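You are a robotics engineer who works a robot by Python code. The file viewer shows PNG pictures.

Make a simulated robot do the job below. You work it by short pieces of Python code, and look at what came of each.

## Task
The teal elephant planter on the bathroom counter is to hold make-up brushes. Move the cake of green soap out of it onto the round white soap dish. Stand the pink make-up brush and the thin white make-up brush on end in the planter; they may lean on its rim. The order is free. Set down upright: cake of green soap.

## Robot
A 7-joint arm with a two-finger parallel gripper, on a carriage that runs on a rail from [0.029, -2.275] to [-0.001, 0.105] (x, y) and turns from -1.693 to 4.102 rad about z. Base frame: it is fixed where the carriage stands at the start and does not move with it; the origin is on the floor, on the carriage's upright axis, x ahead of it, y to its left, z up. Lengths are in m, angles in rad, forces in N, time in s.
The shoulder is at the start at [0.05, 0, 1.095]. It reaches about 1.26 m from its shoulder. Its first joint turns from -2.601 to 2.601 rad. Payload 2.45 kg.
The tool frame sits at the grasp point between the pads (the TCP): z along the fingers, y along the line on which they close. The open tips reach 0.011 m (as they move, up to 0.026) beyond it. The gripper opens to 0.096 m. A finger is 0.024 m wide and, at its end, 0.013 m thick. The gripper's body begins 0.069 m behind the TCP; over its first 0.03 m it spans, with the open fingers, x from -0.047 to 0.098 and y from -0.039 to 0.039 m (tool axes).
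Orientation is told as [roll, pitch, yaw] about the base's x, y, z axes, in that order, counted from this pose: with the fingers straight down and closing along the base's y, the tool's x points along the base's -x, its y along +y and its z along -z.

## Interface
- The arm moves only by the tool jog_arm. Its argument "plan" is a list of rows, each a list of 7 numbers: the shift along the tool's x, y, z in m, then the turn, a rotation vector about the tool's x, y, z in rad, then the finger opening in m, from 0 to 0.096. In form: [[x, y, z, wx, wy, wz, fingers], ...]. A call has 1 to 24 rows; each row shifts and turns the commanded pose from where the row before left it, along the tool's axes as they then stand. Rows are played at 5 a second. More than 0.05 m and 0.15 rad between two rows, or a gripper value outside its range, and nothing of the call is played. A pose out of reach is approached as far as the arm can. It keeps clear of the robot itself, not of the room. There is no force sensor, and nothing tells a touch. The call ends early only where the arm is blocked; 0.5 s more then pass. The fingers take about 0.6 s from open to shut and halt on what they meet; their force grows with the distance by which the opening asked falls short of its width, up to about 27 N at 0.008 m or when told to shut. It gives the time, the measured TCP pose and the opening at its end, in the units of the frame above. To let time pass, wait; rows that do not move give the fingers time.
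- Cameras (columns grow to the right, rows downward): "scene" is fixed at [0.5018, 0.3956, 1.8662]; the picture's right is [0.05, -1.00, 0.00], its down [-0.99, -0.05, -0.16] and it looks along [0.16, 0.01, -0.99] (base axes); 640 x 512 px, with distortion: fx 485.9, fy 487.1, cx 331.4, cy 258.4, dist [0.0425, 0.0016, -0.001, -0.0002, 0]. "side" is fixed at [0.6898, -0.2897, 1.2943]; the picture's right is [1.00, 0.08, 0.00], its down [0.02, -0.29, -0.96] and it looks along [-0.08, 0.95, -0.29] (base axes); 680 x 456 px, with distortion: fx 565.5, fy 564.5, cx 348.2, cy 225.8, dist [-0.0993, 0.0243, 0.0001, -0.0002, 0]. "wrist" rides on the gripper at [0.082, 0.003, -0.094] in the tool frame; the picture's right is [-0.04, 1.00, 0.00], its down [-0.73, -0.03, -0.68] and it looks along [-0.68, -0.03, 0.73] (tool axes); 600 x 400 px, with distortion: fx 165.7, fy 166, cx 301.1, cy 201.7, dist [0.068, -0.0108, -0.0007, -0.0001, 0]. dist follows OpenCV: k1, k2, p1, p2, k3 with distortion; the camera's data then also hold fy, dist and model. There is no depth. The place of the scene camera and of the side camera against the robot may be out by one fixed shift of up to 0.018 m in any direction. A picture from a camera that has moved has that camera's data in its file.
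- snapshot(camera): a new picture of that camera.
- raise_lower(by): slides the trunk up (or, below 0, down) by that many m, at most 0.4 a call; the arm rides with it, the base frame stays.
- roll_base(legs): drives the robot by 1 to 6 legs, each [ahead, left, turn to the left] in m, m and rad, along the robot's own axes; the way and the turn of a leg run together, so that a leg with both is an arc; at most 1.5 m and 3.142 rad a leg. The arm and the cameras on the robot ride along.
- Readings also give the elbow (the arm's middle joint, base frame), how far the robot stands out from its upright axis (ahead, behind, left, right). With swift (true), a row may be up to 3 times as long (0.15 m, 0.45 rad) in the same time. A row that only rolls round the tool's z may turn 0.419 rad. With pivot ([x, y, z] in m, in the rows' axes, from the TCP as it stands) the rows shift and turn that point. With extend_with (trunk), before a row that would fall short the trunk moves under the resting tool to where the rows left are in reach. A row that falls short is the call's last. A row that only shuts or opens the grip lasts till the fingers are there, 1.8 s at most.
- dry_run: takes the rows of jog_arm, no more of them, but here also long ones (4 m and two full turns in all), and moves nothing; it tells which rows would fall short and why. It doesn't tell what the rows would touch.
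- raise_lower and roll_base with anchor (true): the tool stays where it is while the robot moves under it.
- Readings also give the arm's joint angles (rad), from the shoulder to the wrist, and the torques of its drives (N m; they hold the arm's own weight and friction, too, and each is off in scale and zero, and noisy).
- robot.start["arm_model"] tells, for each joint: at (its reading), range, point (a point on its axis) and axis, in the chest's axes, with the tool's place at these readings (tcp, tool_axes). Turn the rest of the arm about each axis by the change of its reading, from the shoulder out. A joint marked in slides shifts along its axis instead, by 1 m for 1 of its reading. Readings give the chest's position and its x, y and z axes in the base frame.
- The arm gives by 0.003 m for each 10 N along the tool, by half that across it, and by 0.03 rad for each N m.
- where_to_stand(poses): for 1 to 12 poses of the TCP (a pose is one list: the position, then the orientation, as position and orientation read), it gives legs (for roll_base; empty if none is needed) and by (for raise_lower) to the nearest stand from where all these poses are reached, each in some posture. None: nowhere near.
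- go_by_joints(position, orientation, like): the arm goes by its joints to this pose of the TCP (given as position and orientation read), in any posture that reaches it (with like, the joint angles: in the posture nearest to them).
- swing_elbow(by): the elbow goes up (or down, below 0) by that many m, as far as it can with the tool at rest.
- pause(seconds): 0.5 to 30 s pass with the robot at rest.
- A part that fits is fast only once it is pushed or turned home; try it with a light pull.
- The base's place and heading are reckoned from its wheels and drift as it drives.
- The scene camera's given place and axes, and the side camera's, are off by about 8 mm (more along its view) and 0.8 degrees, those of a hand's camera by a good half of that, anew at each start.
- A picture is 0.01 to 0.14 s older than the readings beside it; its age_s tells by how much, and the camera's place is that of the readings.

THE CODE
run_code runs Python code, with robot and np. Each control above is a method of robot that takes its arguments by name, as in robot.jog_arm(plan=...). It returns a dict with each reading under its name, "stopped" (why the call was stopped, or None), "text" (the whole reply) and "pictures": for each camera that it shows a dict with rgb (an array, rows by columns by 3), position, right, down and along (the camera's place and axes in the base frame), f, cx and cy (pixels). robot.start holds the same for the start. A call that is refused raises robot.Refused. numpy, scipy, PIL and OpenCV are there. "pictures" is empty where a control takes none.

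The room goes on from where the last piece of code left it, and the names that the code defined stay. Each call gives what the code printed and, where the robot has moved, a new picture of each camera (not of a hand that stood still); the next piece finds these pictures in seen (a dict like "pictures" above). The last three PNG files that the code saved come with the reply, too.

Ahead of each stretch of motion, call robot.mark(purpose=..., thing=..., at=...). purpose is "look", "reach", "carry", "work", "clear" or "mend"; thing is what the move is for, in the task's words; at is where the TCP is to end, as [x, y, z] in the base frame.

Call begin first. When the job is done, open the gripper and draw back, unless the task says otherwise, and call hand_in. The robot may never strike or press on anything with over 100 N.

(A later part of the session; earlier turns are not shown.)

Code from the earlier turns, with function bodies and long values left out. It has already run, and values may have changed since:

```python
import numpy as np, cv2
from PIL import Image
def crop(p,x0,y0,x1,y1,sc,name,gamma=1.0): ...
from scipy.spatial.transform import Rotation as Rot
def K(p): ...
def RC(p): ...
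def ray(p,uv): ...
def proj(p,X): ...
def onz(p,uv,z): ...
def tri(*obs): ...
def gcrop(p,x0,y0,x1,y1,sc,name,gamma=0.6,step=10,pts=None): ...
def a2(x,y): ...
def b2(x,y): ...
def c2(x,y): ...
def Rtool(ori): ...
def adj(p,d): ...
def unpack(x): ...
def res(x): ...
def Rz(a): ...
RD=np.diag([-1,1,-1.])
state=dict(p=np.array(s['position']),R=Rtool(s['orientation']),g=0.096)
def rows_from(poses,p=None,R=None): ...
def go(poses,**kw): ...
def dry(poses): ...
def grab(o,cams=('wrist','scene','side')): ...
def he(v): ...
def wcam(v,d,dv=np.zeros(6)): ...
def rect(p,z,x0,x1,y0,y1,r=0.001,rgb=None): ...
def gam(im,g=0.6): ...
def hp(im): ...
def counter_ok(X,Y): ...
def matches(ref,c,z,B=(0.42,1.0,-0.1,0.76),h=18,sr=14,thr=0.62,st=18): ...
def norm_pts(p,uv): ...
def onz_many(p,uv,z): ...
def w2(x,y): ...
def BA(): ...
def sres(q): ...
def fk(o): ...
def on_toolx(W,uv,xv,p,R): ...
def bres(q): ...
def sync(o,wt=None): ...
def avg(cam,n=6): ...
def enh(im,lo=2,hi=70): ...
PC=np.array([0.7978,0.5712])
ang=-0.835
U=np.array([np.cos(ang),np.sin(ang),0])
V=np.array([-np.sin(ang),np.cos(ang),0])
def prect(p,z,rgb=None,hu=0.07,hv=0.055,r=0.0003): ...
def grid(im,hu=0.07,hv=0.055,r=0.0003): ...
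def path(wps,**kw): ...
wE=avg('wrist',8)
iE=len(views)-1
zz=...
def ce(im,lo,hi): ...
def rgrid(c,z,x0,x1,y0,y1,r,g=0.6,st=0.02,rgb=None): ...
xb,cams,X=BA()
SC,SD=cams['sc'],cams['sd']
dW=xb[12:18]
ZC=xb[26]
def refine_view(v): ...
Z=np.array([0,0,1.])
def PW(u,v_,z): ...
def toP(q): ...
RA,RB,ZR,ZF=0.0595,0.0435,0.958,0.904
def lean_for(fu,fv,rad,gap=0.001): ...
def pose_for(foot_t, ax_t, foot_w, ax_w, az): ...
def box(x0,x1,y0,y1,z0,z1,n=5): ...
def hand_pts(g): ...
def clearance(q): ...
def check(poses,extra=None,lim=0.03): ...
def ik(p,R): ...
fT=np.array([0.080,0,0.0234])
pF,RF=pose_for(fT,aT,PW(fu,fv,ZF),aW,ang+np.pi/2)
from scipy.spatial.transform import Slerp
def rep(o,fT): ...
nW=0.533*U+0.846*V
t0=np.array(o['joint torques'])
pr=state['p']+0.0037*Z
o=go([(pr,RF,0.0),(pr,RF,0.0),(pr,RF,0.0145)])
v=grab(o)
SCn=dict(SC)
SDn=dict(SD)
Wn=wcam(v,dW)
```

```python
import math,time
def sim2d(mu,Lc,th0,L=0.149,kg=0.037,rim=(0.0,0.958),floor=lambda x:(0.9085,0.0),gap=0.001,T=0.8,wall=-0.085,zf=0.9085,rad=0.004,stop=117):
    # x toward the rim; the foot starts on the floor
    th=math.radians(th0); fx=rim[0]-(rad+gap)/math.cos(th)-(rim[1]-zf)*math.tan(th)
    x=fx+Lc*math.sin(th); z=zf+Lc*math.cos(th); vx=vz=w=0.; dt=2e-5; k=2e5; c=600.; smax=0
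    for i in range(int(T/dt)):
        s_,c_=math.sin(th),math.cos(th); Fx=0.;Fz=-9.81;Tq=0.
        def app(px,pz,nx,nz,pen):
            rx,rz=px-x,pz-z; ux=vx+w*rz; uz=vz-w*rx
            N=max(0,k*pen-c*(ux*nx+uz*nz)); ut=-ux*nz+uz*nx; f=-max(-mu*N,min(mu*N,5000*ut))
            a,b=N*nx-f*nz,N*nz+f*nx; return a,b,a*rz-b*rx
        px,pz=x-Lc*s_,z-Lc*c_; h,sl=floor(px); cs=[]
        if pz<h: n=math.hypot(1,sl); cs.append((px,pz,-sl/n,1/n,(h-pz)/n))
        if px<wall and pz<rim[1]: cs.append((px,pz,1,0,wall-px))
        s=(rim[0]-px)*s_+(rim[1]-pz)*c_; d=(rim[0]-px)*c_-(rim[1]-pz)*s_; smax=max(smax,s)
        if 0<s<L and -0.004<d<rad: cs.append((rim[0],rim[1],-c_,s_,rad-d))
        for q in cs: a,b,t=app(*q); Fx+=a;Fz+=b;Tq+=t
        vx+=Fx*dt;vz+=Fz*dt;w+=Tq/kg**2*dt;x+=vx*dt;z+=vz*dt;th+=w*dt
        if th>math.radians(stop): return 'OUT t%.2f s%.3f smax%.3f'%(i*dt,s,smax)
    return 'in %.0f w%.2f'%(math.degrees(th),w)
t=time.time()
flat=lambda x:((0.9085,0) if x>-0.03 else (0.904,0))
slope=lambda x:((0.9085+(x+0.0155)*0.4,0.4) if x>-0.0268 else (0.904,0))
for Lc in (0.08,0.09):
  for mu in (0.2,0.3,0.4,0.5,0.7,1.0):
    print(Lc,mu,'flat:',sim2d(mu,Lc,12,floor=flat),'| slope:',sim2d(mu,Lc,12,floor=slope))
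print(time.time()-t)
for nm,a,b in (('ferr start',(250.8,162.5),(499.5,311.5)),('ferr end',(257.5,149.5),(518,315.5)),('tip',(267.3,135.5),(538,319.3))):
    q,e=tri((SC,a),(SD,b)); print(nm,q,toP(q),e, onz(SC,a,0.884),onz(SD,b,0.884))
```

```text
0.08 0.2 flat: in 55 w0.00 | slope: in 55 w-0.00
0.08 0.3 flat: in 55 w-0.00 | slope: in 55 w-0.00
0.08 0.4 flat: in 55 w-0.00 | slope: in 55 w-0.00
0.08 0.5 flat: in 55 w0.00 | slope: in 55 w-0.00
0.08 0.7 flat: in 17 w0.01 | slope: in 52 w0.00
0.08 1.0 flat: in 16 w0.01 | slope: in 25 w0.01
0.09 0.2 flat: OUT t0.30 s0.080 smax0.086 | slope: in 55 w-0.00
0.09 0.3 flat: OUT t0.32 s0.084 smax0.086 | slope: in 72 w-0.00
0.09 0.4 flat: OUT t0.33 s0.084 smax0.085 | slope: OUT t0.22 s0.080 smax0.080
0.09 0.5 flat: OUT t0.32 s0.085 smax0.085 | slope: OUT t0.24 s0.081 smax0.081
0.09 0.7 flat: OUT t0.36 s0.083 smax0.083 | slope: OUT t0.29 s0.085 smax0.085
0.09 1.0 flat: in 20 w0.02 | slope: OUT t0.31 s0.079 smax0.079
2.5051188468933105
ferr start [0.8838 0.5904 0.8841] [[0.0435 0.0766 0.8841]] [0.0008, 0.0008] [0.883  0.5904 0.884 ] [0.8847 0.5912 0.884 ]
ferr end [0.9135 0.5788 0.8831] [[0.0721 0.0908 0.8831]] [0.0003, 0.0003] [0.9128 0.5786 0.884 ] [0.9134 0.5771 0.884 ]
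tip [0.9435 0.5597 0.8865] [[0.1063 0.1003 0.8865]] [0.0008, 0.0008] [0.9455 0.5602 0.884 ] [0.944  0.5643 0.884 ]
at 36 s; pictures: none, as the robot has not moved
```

```python
def tile(p,x0,y0,x1,y1,sc,g=0.5):
    gcrop(p,x0,y0,x1,y1,sc,'_t.png',g); return np.array(Image.open('_t.png'))
A=tile(SC,185,85,275,185,9); B=tile(SD,470,180,570,320,7)
def hs(*ims):
    h=max(i.shape[0] for i in ims); return np.hstack([np.pad(i,((0,h-i.shape[0]),(0,4),(0,0))) for i in ims])
import os
Cc=tile(cams[1],365,10,525,205,5); Dd=tile(cams[iE],405,40,605-5,245,4)
os.remove('_t.png')
Image.fromarray(hs(A,B)).save('a.png'); Image.fromarray(hs(Cc,Dd)).save('b.png')
```

```text
at 36 s; pictures: a.png, b.png
```

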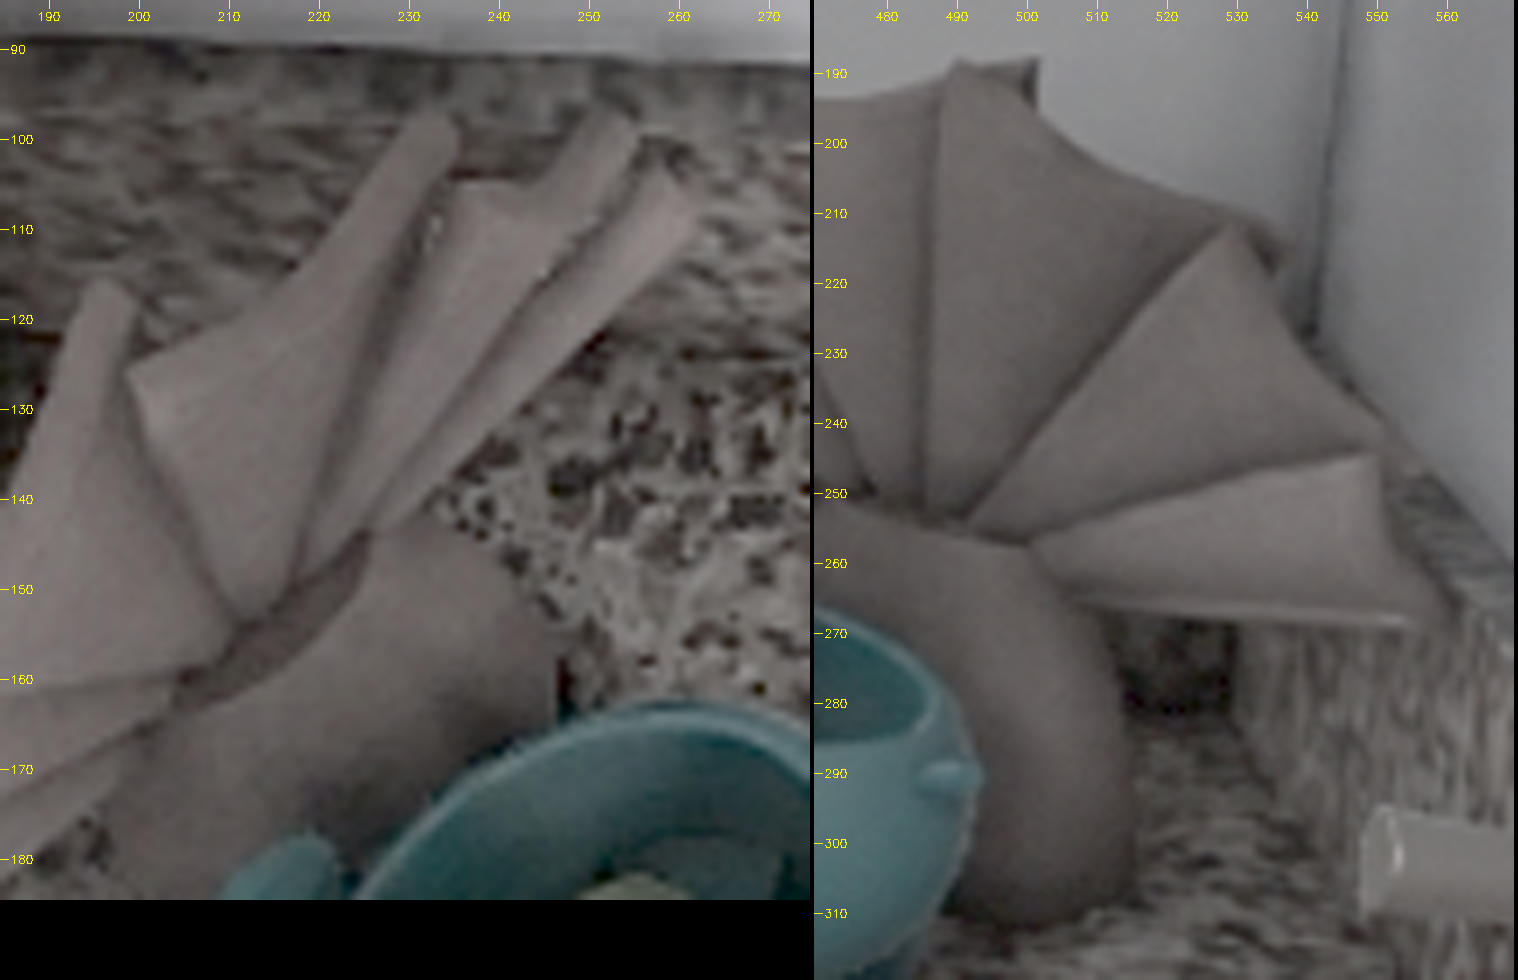

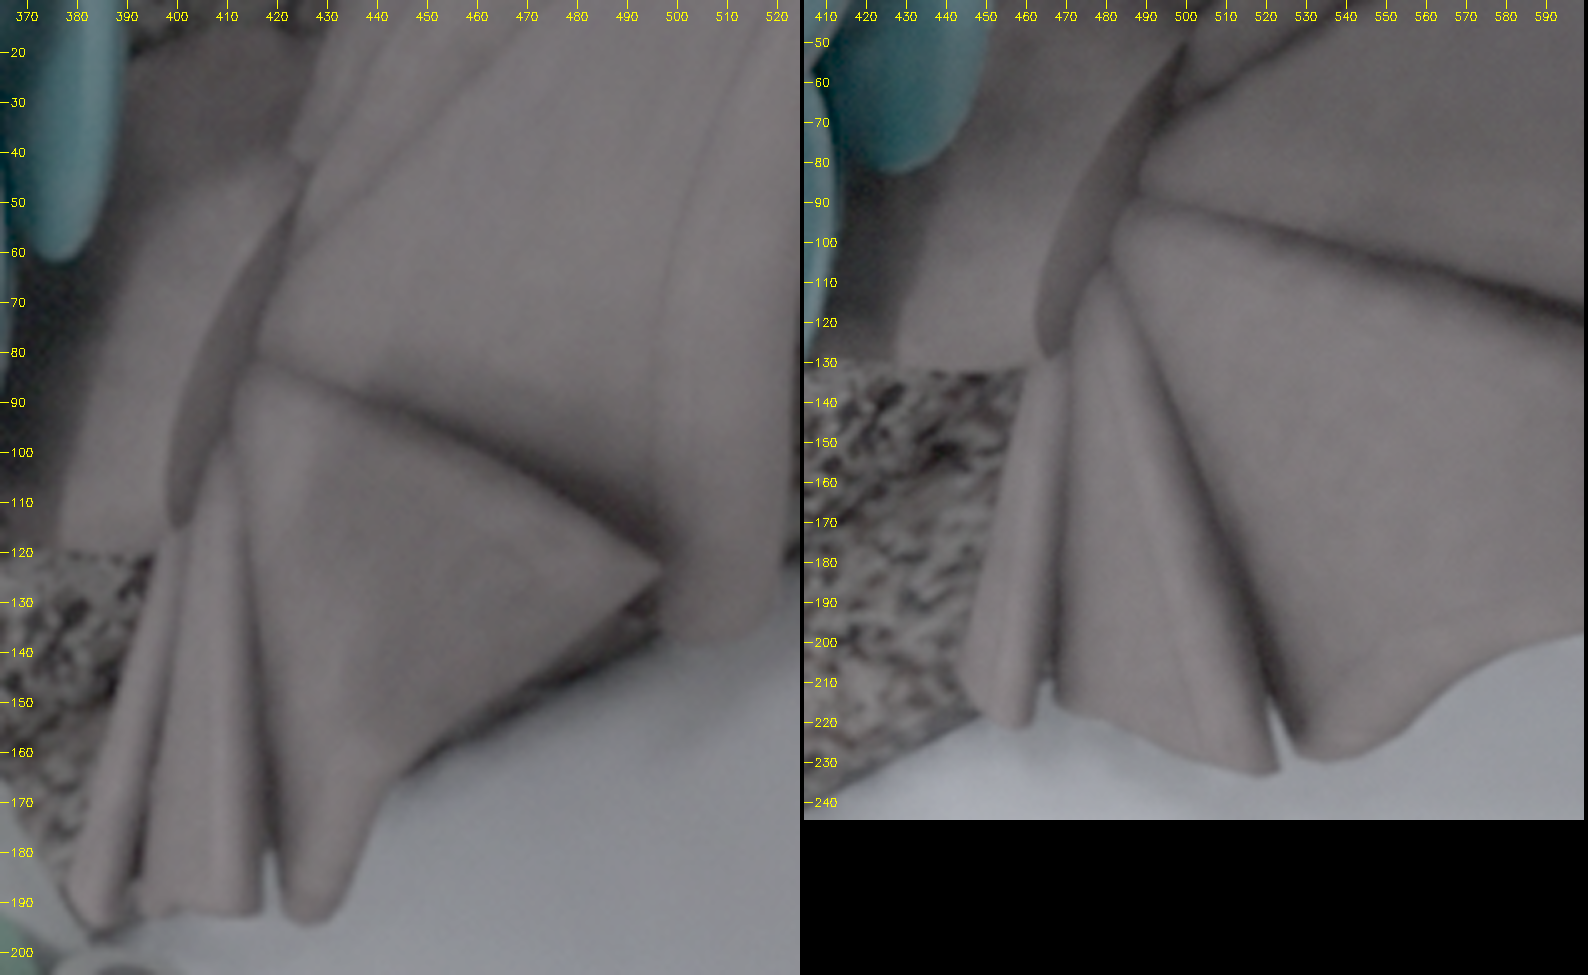

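```python
W1=cams[1];WEv=cams[iE]
FP={}
for nm,ob in {
 'low front':[(SC,(262,108)),(SD,(555,269)),(W1,(377.5,187)),(WEv,(444,206))],
 'low tip':[(SC,(257.5,103)),(SD,(561,267)),(W1,(384,198))],
 'p1 top':[(SC,(255,98.5)),(SD,(549.5,244.5)),(W1,(391.5,193)),(WEv,(461.5,220))],
 'p1 top b':[(SC,(257.5,103)),(SD,(549.5,244.5)),(W1,(389,194)),(WEv,(461.5,220))],
 'p2 top':[(SC,(234.5,105)),(SD,(529,211.5)),(W1,(417,193)),(WEv,(523.5,232.5))],
 'p3 top':[(SC,(198.5,126)),(SD,(490,188)),(W1,(497,123.5))],
 'p3 low':[(SC,(233.5,97.5)),(SD,(537.5,214.5)),(W1,(427,194))],
 'hub R':[(SC,(225.5,143.5)),(SD,(501,257.5)),(W1,(400,115.5)),(WEv,(465,129.5))],
 'hub L':[(SC,(203,161)),(SD,(471,249.5)),(W1,(424,48)),(WEv,(500,50))],
 }.items():
    q,e=tri(*ob); FP[nm]=q; print(nm,q,toP(q)[0],e)
print('back wall',[onz(SC,u_,0.9816) for u_ in [(200,89),(270,91.5),(400,96.5)]],'splash',[onz(SC,u_,0.9816) for u_ in [(200,98),(270,100)]],[onz(SC,u_,ZC) for u_ in [(265,123.5),(190,121.5)]])
print('roll',toP([onz(SD,u_,ZC) for u_ in [(500,312),(512,308)]]), toP([onz(SC,u_,0.90) for u_ in [(246.5,158),(246,164),(240,147),(233,142.5)]]))
# mirror frame
print('frame',tri((SC,(211,51)),(SD,(563.5,163))))
```

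```text
low front [0.9594 0.5546 0.9809] [0.1208 0.1087 0.9809] [0.0032, 0.0031, 0.0033, 0.0027]
low tip [0.9692 0.5566 0.9884] [0.1259 0.1173 0.9884] [0.0104, 0.0073, 0.012]
p1 top [0.9518 0.5632 1.0169] [0.1093 0.1088 1.0169] [0.0049, 0.0034, 0.0018, 0.0036]
p1 top b [0.9485 0.5605 1.0173] [0.1091 0.1046 1.0173] [0.0012, 0.0009, 0.0018, 0.0003]
p2 top [0.9177 0.5883 1.0643] [0.0678 0.1003 1.0643] [0.0014, 0.0014, 0.0009, 0.001]
p3 top [0.8625 0.6411 1.0895] [-0.0084  0.0948  1.0895] [0.0005, 0.0015, 0.0013]
p3 low [0.9345 0.5949 1.0576] [0.0742 0.1172 1.0576] [0.0007, 0.0017, 0.0012]
hub R [0.8856 0.624  0.9705] [0.0198 0.1005 0.9705] [0.0006, 0.0003, 0.0004, 0.0007]
hub L [0.8425 0.665  0.9708] [-0.0395  0.0961  0.9708] [0.0044, 0.0028, 0.0014, 0.0007]
back wall [array([0.9902, 0.6817, 0.9816]), array([0.9926, 0.5443, 0.9816]), array([0.9945, 0.2899, 0.9816])] splash [array([0.9713, 0.6799, 0.9816]), array([0.9748, 0.5429, 0.9816])] [array([0.9751, 0.5683, 0.8788]), array([0.9706, 0.7308, 0.8788])]
roll [[0.0386 0.0862 0.8788]
 [0.0416 0.1161 0.8788]] [[0.0403 0.0827 0.9   ]
 [0.0315 0.0728 0.9   ]
 [0.0444 0.1106 0.9   ]
 [0.039  0.1279 0.9   ]]
frame (array([0.9724, 0.6173, 1.1376]), [0.0011, 0.0011])
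at 36 s; pictures: none, as the robot has not moved
```

```python
def ext(g): return 0.026-(0.044-np.sqrt(0.044**2-((g-0.03)/2)**2))
def hand_pts(g):
    t=np.linspace(0,2*np.pi,16,endpoint=False); cyl=lambda r,zs:np.array([[r*np.cos(a),r*np.sin(a),z] for a in t for z in zs])
    e=ext(g); ky=g/2+.011; kz=e-.054; H={}
    H['finger']=np.vstack([box(-.012,.012,s_*g/2,s_*(g/2+.014),e-.046,e) for s_ in(1,-1)])
    H['knuckle']=np.array([[x_,s_*(ky+.008*np.cos(a)),kz+.008*np.sin(a)] for s_ in(1,-1) for x_ in(-.017,0,.017) for a in t])
    H['link']=np.array([[x_,s_*(ky+(0.026-ky)*f_+.008*np.cos(a)),kz+(-.072-kz)*f_+.008*np.sin(a)] for s_ in(1,-1) for x_ in(-.012,0,.012) for a in t[::2] for f_ in np.linspace(0,1,7)])
    H['body']=np.vstack([box(-.031,.031,-.039,.039,-.115,-.069,9),box(-.047,-.03,-.022,.022,-.11,-.069)])
    H['camera']=np.vstack([box(.078,.111,-.011,.017,-.122,-.09),box(.03,.08,-.006,.01,-.125,-.103)])
    H['wrist']=np.vstack([cyl(0.036,[-.12,-.14,-.16]),cyl(0.052,[-.18,-.2166,-.255])])
    return H
from matplotlib.path import Path as MP
from scipy.spatial import cKDTree
outl=np.array([(0.02,0.958),(0.121,0.976),(0.128,0.986),(0.11,1.019),(0.076,1.06),(0.068,1.066),(-0.008,1.092),(-0.08,1.07),(-0.13,1.02),(-0.14,0.97),(-0.04,0.958)])
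uu,zz=np.meshgrid(np.arange(-.14,.13,.002),np.arange(.95,1.1,.002)); m_=MP(outl).contains_points(np.c_[uu.ravel(),zz.ravel()]); uu,zz=uu.ravel()[m_],zz.ravel()[m_]
vf=np.interp(uu,[-.13,-.01,.02,.068,.109,.121],[.09,.095,.099,.100,.1045,.1085])
FAN=cKDTree(np.vstack([np.c_[uu,vf+d_,zz] for d_ in(0,.005,.01,.015,.02,.025)]))
def clearance(q):
    p=toP(q); d={}
    d['counter']=np.where(q[:,0]>0.42,q[:,2]-ZC,9)
    d['wall']=0.760-q[:,1]; d['splash']=np.maximum(0.741-q[:,1],q[:,2]-0.982)
    d['bwall']=0.991-q[:,0]; d['bsplash']=np.maximum(0.974-q[:,0],q[:,2]-0.982); d['frame']=np.maximum(0.971-q[:,0],1.135-q[:,2])
    e=(np.hypot(p[:,0]/0.073,p[:,1]/0.055)**2.34+np.abs((p[:,2]-.9336)/.046)**2.34)**(1/2.34); ei=np.hypot(p[:,0]/RA,p[:,1]/RB)
    d['belly']=np.maximum(np.maximum((e-1)*0.052,p[:,2]-0.96),np.minimum((1-ei)*0.045,p[:,2]-0.903))
    d['legs']=np.maximum(np.hypot(np.abs(p[:,0])-.036,np.abs(p[:,1])-.02)-.014,p[:,2]-0.9)
    d['tail']=np.linalg.norm(np.c_[np.maximum(np.abs(p[:,0]-.072)-.007,0),p[:,1],p[:,2]-.956],axis=1)-.005
    d['head']=np.maximum(np.hypot(p[:,0]+0.0706,p[:,1])-np.interp(p[:,2],[.94,.96,.975,.992],[.028,.033,.032,.024]),np.maximum(p[:,2]-0.993,.93-p[:,2]))
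    d['ears']=np.max([p[:,0]+0.025,-0.085-p[:,0],np.abs(p[:,1])-0.064,np.interp(p[:,0],[-.075,-.03],[.032,.048])-np.abs(p[:,1]),p[:,2]-0.993,0.93-p[:,2]],axis=0)
    d['fan']=FAN.query(p)[0]
    d['roll']=np.maximum((np.hypot((p[:,0]+.012)/.058,(p[:,1]-.104)/.036)-1)*.036,p[:,2]-.97)
    d['dish']=np.maximum(np.hypot(q[:,0]-.554,q[:,1]-.462)-.063,q[:,2]-0.901)
    d['soap']=np.maximum(np.hypot(q[:,0]-.554,q[:,1]-.462)-.028,q[:,2]-0.941)
    d['tap']=np.maximum(np.hypot(np.maximum(np.abs(q[:,0]-.87)-.1,0),q[:,1]-.18)-.035,q[:,2]-1.12)
    return d
def poseP(u,v_,ztip,sdeg,g,al=0,be=0):
    R=Rz(ang+np.radians(sdeg))@RD@Rot.from_rotvec([np.radians(be),np.radians(al),0]).as_matrix()
    return PW(u,v_,ztip)-R[:,2]*ext(g),R,g
for sdeg,u,v_,g in [(8,0.098,0.057,0.096),(12,0.100,0.057,0.096),(5,0.098,0.058,0.096),(8,0.098,0.061,0.088)]:
    q=poseP(u,v_,ZC+0.0015,sdeg,g); print(sdeg,u,v_,g,'pad',toP([q[0]+q[1]@[x_,g/2,ext(g)] for x_ in(.012,-.012)]).round(4).tolist()); check([q,(q[0]+0.012*Z,q[1],g)],lim=0.016)
```

```text
Traceback (most recent call last):
  File "code42", line 13, in <module>
    from matplotlib.path import Path as MP
ModuleNotFoundError: No module named 'matplotlib'
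at 36 s; pictures: none, as the robot has not moved
```

```python
from scipy.spatial import cKDTree
outl=np.array([(0.02,0.958),(0.121,0.976),(0.128,0.986),(0.11,1.019),(0.076,1.06),(0.068,1.066),(-0.008,1.092),(-0.08,1.07),(-0.13,1.02),(-0.14,0.97),(-0.04,0.958)],np.float32)
uu,zz=np.meshgrid(np.arange(-.14,.13,.002),np.arange(.95,1.1,.002)); m_=np.array([cv2.pointPolygonTest(outl,(float(a),float(b)),False)>=0 for a,b in zip(uu.ravel(),zz.ravel())]); uu,zz=uu.ravel()[m_],zz.ravel()[m_]
vf=np.interp(uu,[-.13,-.01,.02,.068,.109,.121],[.09,.095,.099,.100,.1045,.1085])
FAN=cKDTree(np.vstack([np.c_[uu,vf+d_,zz] for d_ in(0,.003,.006,.01,.015,.02,.025)]))
def clearance(q):
    p=toP(q); d={}
    d['counter']=np.where(q[:,0]>0.42,q[:,2]-ZC,9)
    d['wall']=0.760-q[:,1]; d['splash']=np.maximum(0.741-q[:,1],q[:,2]-0.982)
    d['bwall']=0.991-q[:,0]; d['bsplash']=np.maximum(0.974-q[:,0],q[:,2]-0.982); d['frame']=np.maximum(0.971-q[:,0],1.135-q[:,2])
    e=(np.hypot(p[:,0]/0.073,p[:,1]/0.055)**2.34+np.abs((p[:,2]-.9336)/.046)**2.34)**(1/2.34); ei=np.hypot(p[:,0]/RA,p[:,1]/RB)
    d['belly']=np.maximum(np.maximum((e-1)*0.052,p[:,2]-0.96),np.minimum((1-ei)*0.045,p[:,2]-0.903))
    d['legs']=np.maximum(np.hypot(np.abs(p[:,0])-.036,np.abs(p[:,1])-.02)-.014,p[:,2]-0.9)
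    d['tail']=np.linalg.norm(np.c_[np.maximum(np.abs(p[:,0]-.072)-.007,0),p[:,1],p[:,2]-.956],axis=1)-.005
    d['head']=np.maximum(np.hypot(p[:,0]+0.0706,p[:,1])-np.interp(p[:,2],[.94,.96,.975,.992],[.028,.033,.032,.024]),np.maximum(p[:,2]-0.993,.93-p[:,2]))
    d['ears']=np.max([p[:,0]+0.025,-0.085-p[:,0],np.abs(p[:,1])-0.064,np.interp(p[:,0],[-.075,-.03],[.032,.048])-np.abs(p[:,1]),p[:,2]-0.993,0.93-p[:,2]],axis=0)
    d['fan']=FAN.query(p)[0]
    d['roll']=np.maximum((np.hypot((p[:,0]+.012)/.058,(p[:,1]-.104)/.036)-1)*.036,p[:,2]-.97)
    d['dish']=np.maximum(np.hypot(q[:,0]-.554,q[:,1]-.462)-.063,q[:,2]-0.901)
    d['soap']=np.maximum(np.hypot(q[:,0]-.554,q[:,1]-.462)-.028,q[:,2]-0.941)
    d['tap']=np.maximum(np.hypot(np.maximum(np.abs(q[:,0]-.87)-.1,0),q[:,1]-.18)-.035,q[:,2]-1.12)
    return d
def poseP(u,v_,ztip,sdeg,g,al=0,be=0):
    R=Rz(ang+np.radians(sdeg))@RD@Rot.from_rotvec([np.radians(be),np.radians(al),0]).as_matrix()
    return PW(u,v_,ztip)-R[:,2]*ext(g),R,g
for sdeg,u,v_,g in [(8,0.098,0.057,0.096),(12,0.100,0.057,0.096),(5,0.098,0.058,0.096),(8,0.098,0.061,0.088)]:
    q=poseP(u,v_,ZC+0.0015,sdeg,g); print(sdeg,u,v_,g,'pad',toP([q[0]+q[1]@[x_,g/2,ext(g)] for x_ in(.012,-.012)]).round(4).tolist()); check([q,(q[0]+0.012*Z,q[1],g)],lim=0.016)
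```

```text
8 0.098 0.057 0.096 pad [[0.0794, 0.1029, 0.8803], [0.1032, 0.1062, 0.8803]]
{('finger', 'counter'): (0.0015, 0), ('link', 'fan'): (0.0035, 1), ('knuckle', 'tail'): (0.0052, 1), ('body', 'fan'): (0.0066, 0), ('wrist', 'fan'): (0.0066, 0), ('body', 'belly'): (0.0071, 0), ('body', 'tail'): (0.0097, 0), ('link', 'tail'): (0.0099, 1), ('camera', 'ears'): (0.0107, 0), ('knuckle', 'belly'): (0.011, 0), ('camera', 'roll'): (0.0114, 0), ('body', 'roll'): (0.0116, 1), ('knuckle', 'bsplash'): (0.0122, 1), ('wrist', 'frame'): (0.0134, 1), ('knuckle', 'fan'): (0.014, 1), ('link', 'belly'): (0.0145, 0), ('finger', 'belly'): (0.0146, 1)}
12 0.1 0.057 0.096 pad [[0.0783, 0.1015, 0.8803], [0.1018, 0.1064, 0.8803]]
{('finger', 'counter'): (0.0015, 0), ('link', 'fan'): (0.0028, 1), ('body', 'fan'): (0.0059, 1), ('wrist', 'fan'): (0.006, 0), ('body', 'tail'): (0.0082, 0), ('body', 'belly'): (0.0099, 0), ('knuckle', 'tail'): (0.011, 1), ('body', 'roll'): (0.0122, 1), ('wrist', 'frame'): (0.0125, 1), ('camera', 'ears'): (0.0129, 1), ('knuckle', 'bsplash'): (0.0138, 0), ('knuckle', 'fan'): (0.0138, 1), ('camera', 'roll'): (0.0146, 0), ('knuckle', 'belly'): (0.015, 0), ('link', 'tail'): (0.0157, 1), ('body', 'bsplash'): (0.0158, 0)}
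5 0.098 0.058 0.096 pad [[0.0819, 0.1048, 0.8803], [0.1058, 0.1069, 0.8803]]
{('finger', 'counter'): (0.0015, 0), ('link', 'fan'): (0.0022, 1), ('knuckle', 'tail'): (0.0024, 1), ('body', 'fan'): (0.0056, 1), ('body', 'belly'): (0.0063, 0), ('link', 'tail'): (0.007, 1), ('wrist', 'fan'): (0.0081, 0), ('knuckle', 'belly'): (0.0092, 0), ('knuckle', 'bsplash'): (0.0094, 0), ('camera', 'ears'): (0.0109, 0), ('camera', 'roll'): (0.0114, 0), ('body', 'tail'): (0.012, 0), ('body', 'roll'): (0.012, 0), ('wrist', 'frame'): (0.0125, 1), ('link', 'belly'): (0.0127, 0), ('finger', 'belly'): (0.0128, 1), ('link', 'bsplash'): (0.0131, 1), ('knuckle', 'fan'): (0.0137, 1)}
8 0.098 0.061 0.088 pad [[0.08, 0.1029, 0.8803], [0.1038, 0.1062, 0.8803]]
{('link', 'fan'): (0.0004, 1), ('finger', 'counter'): (0.0015, 0), ('body', 'fan'): (0.0026, 0), ('knuckle', 'tail'): (0.0056, 1), ('wrist', 'fan'): (0.0061, 1), ('body', 'belly'): (0.01, 0), ('wrist', 'frame'): (0.0104, 0), ('link', 'tail'): (0.0105, 1), ('camera', 'ears'): (0.0107, 0), ('body', 'roll'): (0.0107, 1), ('knuckle', 'belly'): (0.0114, 1), ('knuckle', 'bsplash'): (0.0118, 1), ('knuckle', 'fan'): (0.014, 1), ('link', 'belly'): (0.0149, 0), ('body', 'tail'): (0.0149, 0), ('body', 'bsplash'): (0.015, 0), ('finger', 'belly'): (0.015, 1), ('camera', 'roll'): (0.0154, 0), ('link', 'bsplash'): (0.0156, 0)}
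at 36 s; pictures: none, as the robot has not moved
```

```python
SG=10
qA=poseP(0.104,0.026,ZC+0.03,SG,0.096); Rg=qA[1]
sl=Slerp([0,1],Rot.from_matrix([state['R'],Rg]))
pl=path([(state['p']+0.055*Z-0.012*V+0.008*U,sl(0.06).as_matrix(),0.0145),(PW(0.085,0.0,1.085),sl(0.5).as_matrix(),0.05),(PW(0.106,0.018,1.02),Rg,0.096),qA],vmax=0.035,wmax=0.135)
check(pl,lim=0.022); print([round(q[2],4) for q in pl]); print([ik(p,R).tolist() for p,R,g in pl[::2]]); dry(pl)
```

```text
{('knuckle', 'fan'): (0.0106, 18), ('link', 'fan'): (0.0109, 18), ('finger', 'fan'): (0.0166, 18), ('knuckle', 'roll'): (0.0204, 19)}
[0.0145, 0.0145, 0.0186, 0.0241, 0.0296, 0.0352, 0.0407, 0.0462, 0.052, 0.0583, 0.0646, 0.0709, 0.0772, 0.0835, 0.0898, 0.096, 0.096, 0.096, 0.096, 0.096]
[[-0.57, 1.52, 0.75, 0.81, -0.24], [-0.58, 1.61, 0.74, 0.22, -0.38], [-0.59, 1.68, 0.76, -0.05, -0.61], [-0.59, 1.73, 0.79, -0.13, -0.85], [-0.59, 1.76, 0.83, -0.16, -1.08], [-0.59, 1.77, 0.88, -0.14, -1.29], [-0.57, 1.76, 0.92, -0.1, -1.48], [-0.56, 1.73, 0.97, -0.04, -1.64], [-0.55, 1.69, 0.98, 0.0, -1.69], [-0.55, 1.63, 0.98, 0.0, -1.63]]
20 every row is in reach
at 36 s; pictures: scene, wrist, side
```

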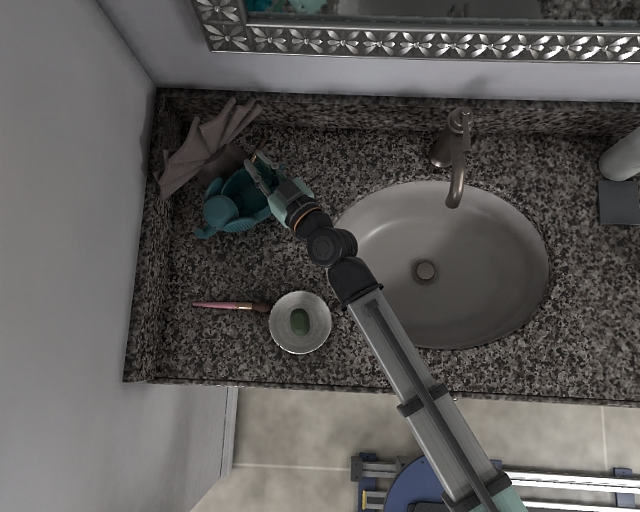

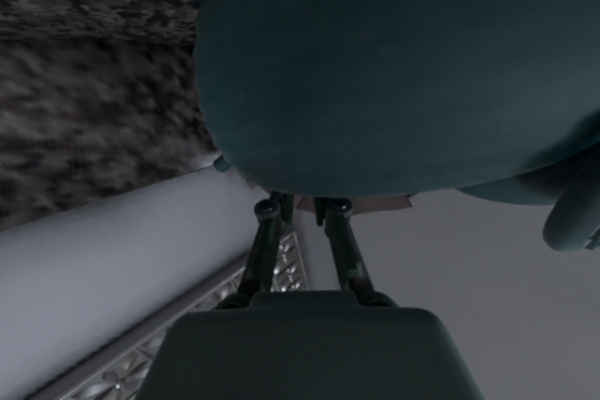

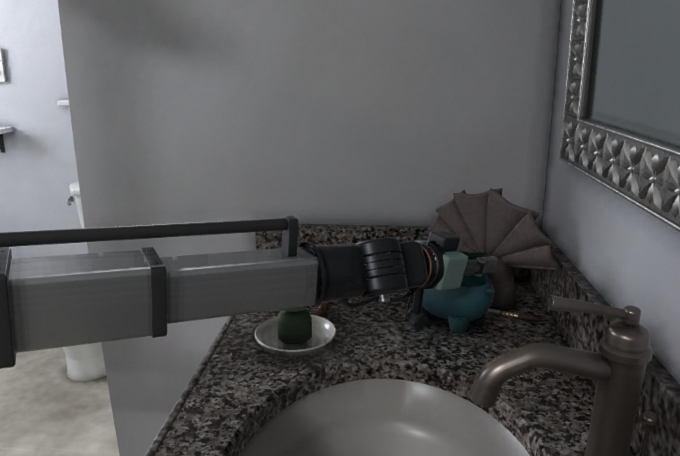

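```python
robot.mark(purpose='mend',thing='thin white make-up brush',at=list(map(float,poseP(0.099,0.057,ZC+0.0015,SG,0.096)[0])))
pl=path([(state['p']+0.055*Z-0.012*V+0.008*U,sl(0.06).as_matrix(),0.0145),(PW(0.085,0.0,1.085),sl(0.5).as_matrix(),0.05),(PW(0.106,0.018,1.01),Rg,0.096)],vmax=0.035,wmax=0.135)
check(pl,lim=0.02)
o=go(pl); v=grab(o); Wn,pv,Rv=refine_view(v); Wn['rgb']=avg('wrist',6).astype(np.uint8); WH=Wn
gcrop(Wn,200,0,520,260,4,'a.png',0.45,step=20)
Image.fromarray(np.hstack([grid(enh(prect(Wn,z,hu=0.13,hv=0.13,r=0.0004),2,90),hu=0.13,hv=0.13,r=0.0004) for z in (0.884,0.906)])).save('b.png')
```

```text
{('link', 'fan'): (0.0196, 16), ('knuckle', 'fan'): (0.0199, 16)}
time: 40.3
position: [0.8804, 0.5046, 1.011]
orientation: [0.005, -0.002, -0.659]
finger_gap: 0.096
joint angles: [-0.546, 1.707, 0.244, 0.278, 0.002, -1.702, 1.204]
joint torques: [0.71, 30.54, 4.52, 3.8, -0.02, -0.03, 0.01]
elbow: [0.7966, 0.4551, 1.2139]
joints allow a turn about the tool's z of: [1.745, -4.189]
trunk travel left (down, up): [-0.6, 0.11]
robot x, y, heading: [0.0008, -0.0022, 0.0]
stands out: [0.931, 0.267, 0.583, 2.487]
chest position: [-0.0001, 0.0005, 1.0958]
chest axes: [[1.0, 0.0, -0.0001], [0.0, 1.0, 0.0], [0.0001, 0.0, 1.0]]
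err [-0.0019 -0.0001  0.001 ] [ 0.0027 -0.0046  0.0015]
matches 98 corr [ 0.0002  0.0006 -0.0005  0.0019  0.0005  0.0005]
at 40 s; pictures: scene, wrist, side, a.png, b.png
```

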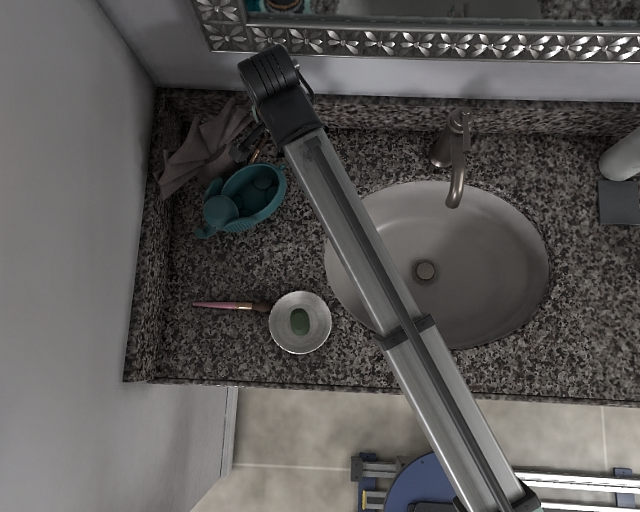

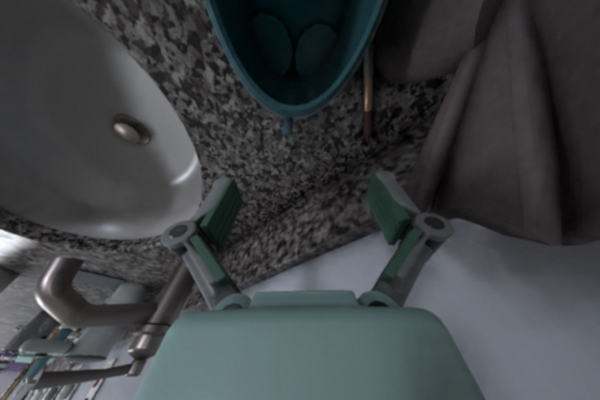

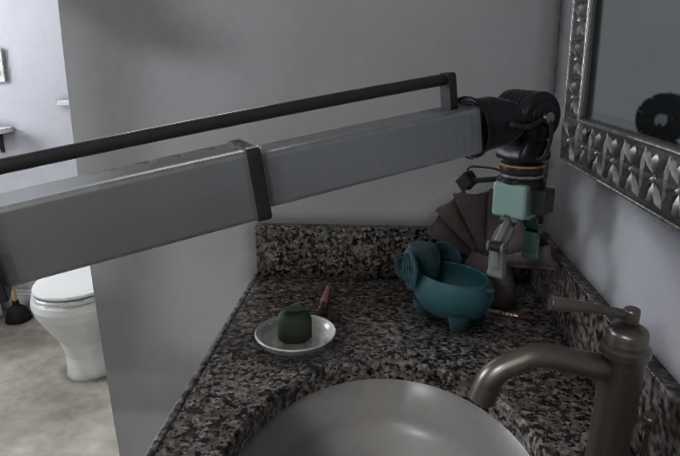

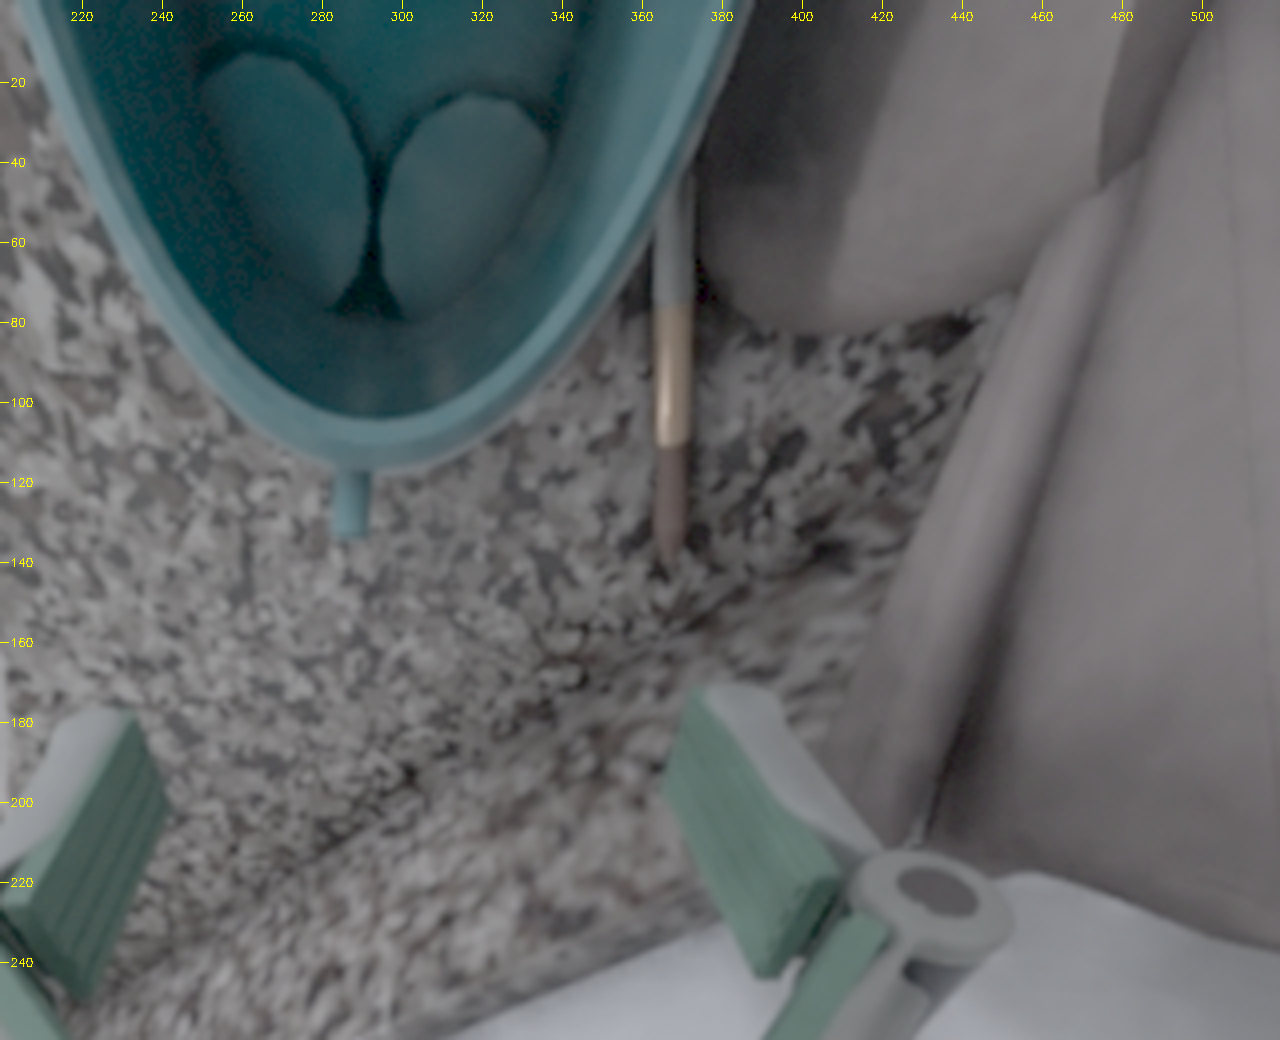

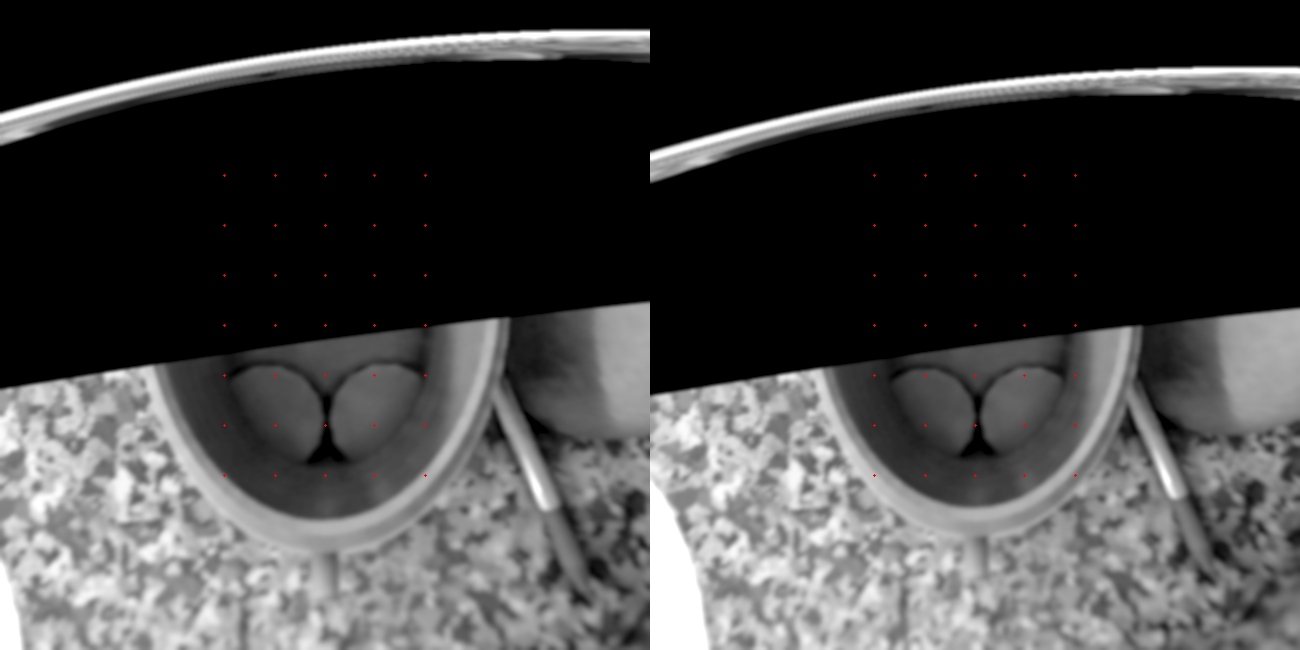

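```python
print(toP([onz(WH,u_,0.884) for u_ in [(368,76),(368,110.5),(367.3,125),(366,143)]]))
print('tail',toP(tri((WH,(287,132)),(SD,(493,290.5)))[0]))
q,e=tri((WH,(404,190)),(SC,(262,108)),(SD,(555,269))); print('wing',toP(q),e)
def col(a,b): return np.dstack([a,b,b])
def nz(im): 
    g=im.astype(np.float32).mean(2); g=np.log(g+3); g=cv2.GaussianBlur(g,(0,0),1.2)-cv2.GaussianBlur(g,(0,0),25); return np.clip(128+g*260,0,255).astype(np.uint8)
PC0=PC.copy(); PC=PC0+0.035*U[:2]
ims=[]
for z in (0.898,0.902,0.906,0.910):
    a=nz(prect(WH,z,hu=0.03,hv=0.045,r=0.00015)); b=nz(prect(cams[iE],z,wE,hu=0.03,hv=0.045,r=0.00015)); ims.append(col(a,b))
PC=PC0
Image.fromarray(np.vstack([np.hstack(ims[:2]),np.hstack(ims[2:])])).save('a.png')
```

```text
[[0.0438 0.0777 0.884 ]
 [0.0731 0.0908 0.884 ]
 [0.0881 0.0965 0.884 ]
 [0.1095 0.104  0.884 ]]
tail [[0.0819 0.0017 0.9559]]
wing [[0.1169 0.1143 0.9746]] [0.0024, 0.0026, 0.0007]
at 40 s; pictures: a.png
```

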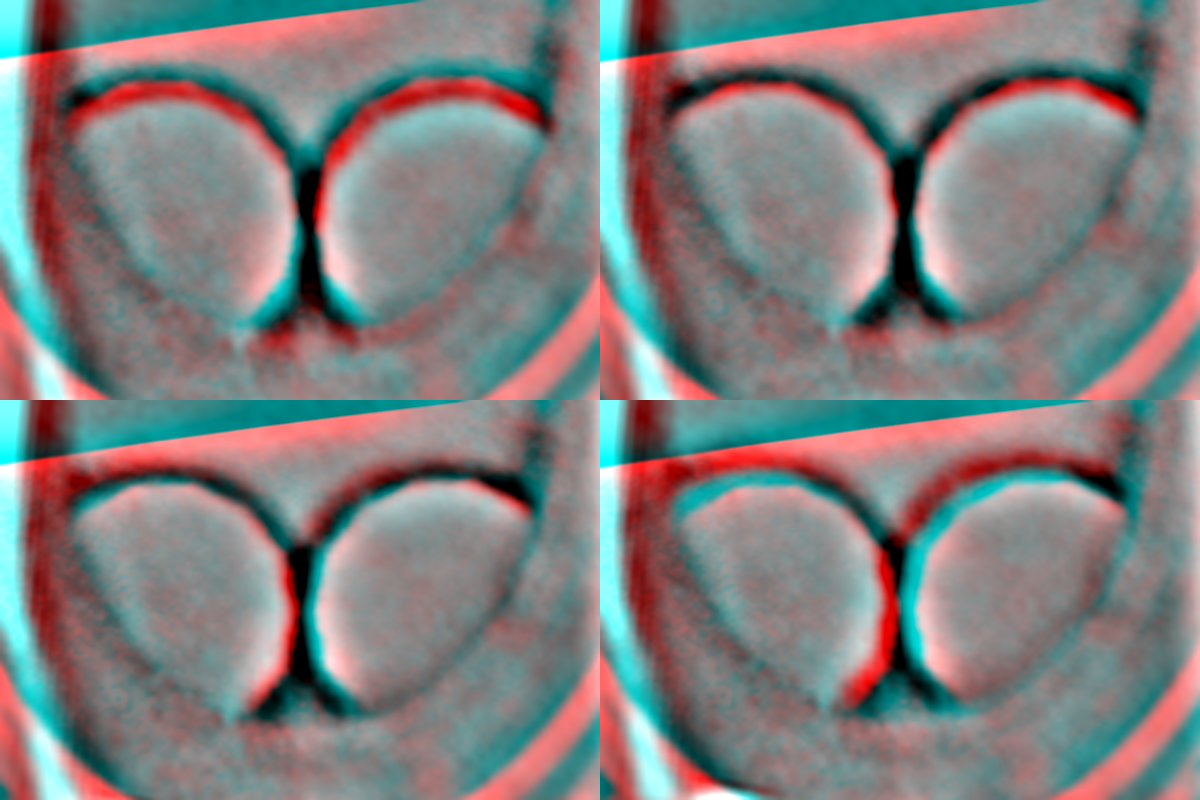

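```python
SG=12; offR=0.0012*U+0.001*V
def pP(u,v_,zt,g=0.096,s=None):
    p,R,g=poseP(u,v_,zt,SG if s is None else s,g); return p+offR,R,g
pl=path([pP(0.105,0.022,0.93),pP(0.103,0.03,0.90),pP(0.101,0.048,0.8955)],vmax=0.02)
check(pl,lim=0.014)
o=go(pl); v=grab(o); Wn,pv,Rv=refine_view(v); print(toP(pv+Rv[:,2]*0.011))
gcrop(v['pic']['wrist'],180,40,560,300,3,'a.png',0.45,step=20)
gcrop(v['pic']['side'],450,190,590,350,7,'b.png',0.5)
```

```text
{('link', 'fan'): (0.0049, 7), ('knuckle', 'fan'): (0.0105, 7), ('knuckle', 'tail'): (0.0133, 7)}
time: 42.3
position: [0.9026, 0.5295, 0.9072]
orientation: [0.002, -0.002, -0.63]
finger_gap: 0.096
joint angles: [-0.555, 1.599, 0.257, 0.288, 0.0, -1.595, 1.183]
joint torques: [0.79, 31.06, 0.91, 1.2, 0.08, 0.15, -0.03]
elbow: [0.8188, 0.4786, 1.1208]
joints allow a turn about the tool's z of: [1.745, -4.189]
trunk travel left (down, up): [-0.6, 0.11]
robot x, y, heading: [0.0008, -0.0022, 0.0]
stands out: [0.954, 0.267, 0.605, 2.487]
chest position: [-0.0002, 0.0005, 1.0958]
chest axes: [[1.0, 0.0, 0.0], [0.0, 1.0, 0.0], [0.0, 0.0, 1.0]]
err [-0.0001  0.0012  0.0006] [ 0.0004 -0.0028 -0.0044]
matches 55 corr [ 0.0007  0.0003 -0.0006  0.0012 -0.0004  0.0003]
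[[0.1015 0.0505 0.8956]]
at 42 s; pictures: scene, wrist, side, a.png, b.png
```

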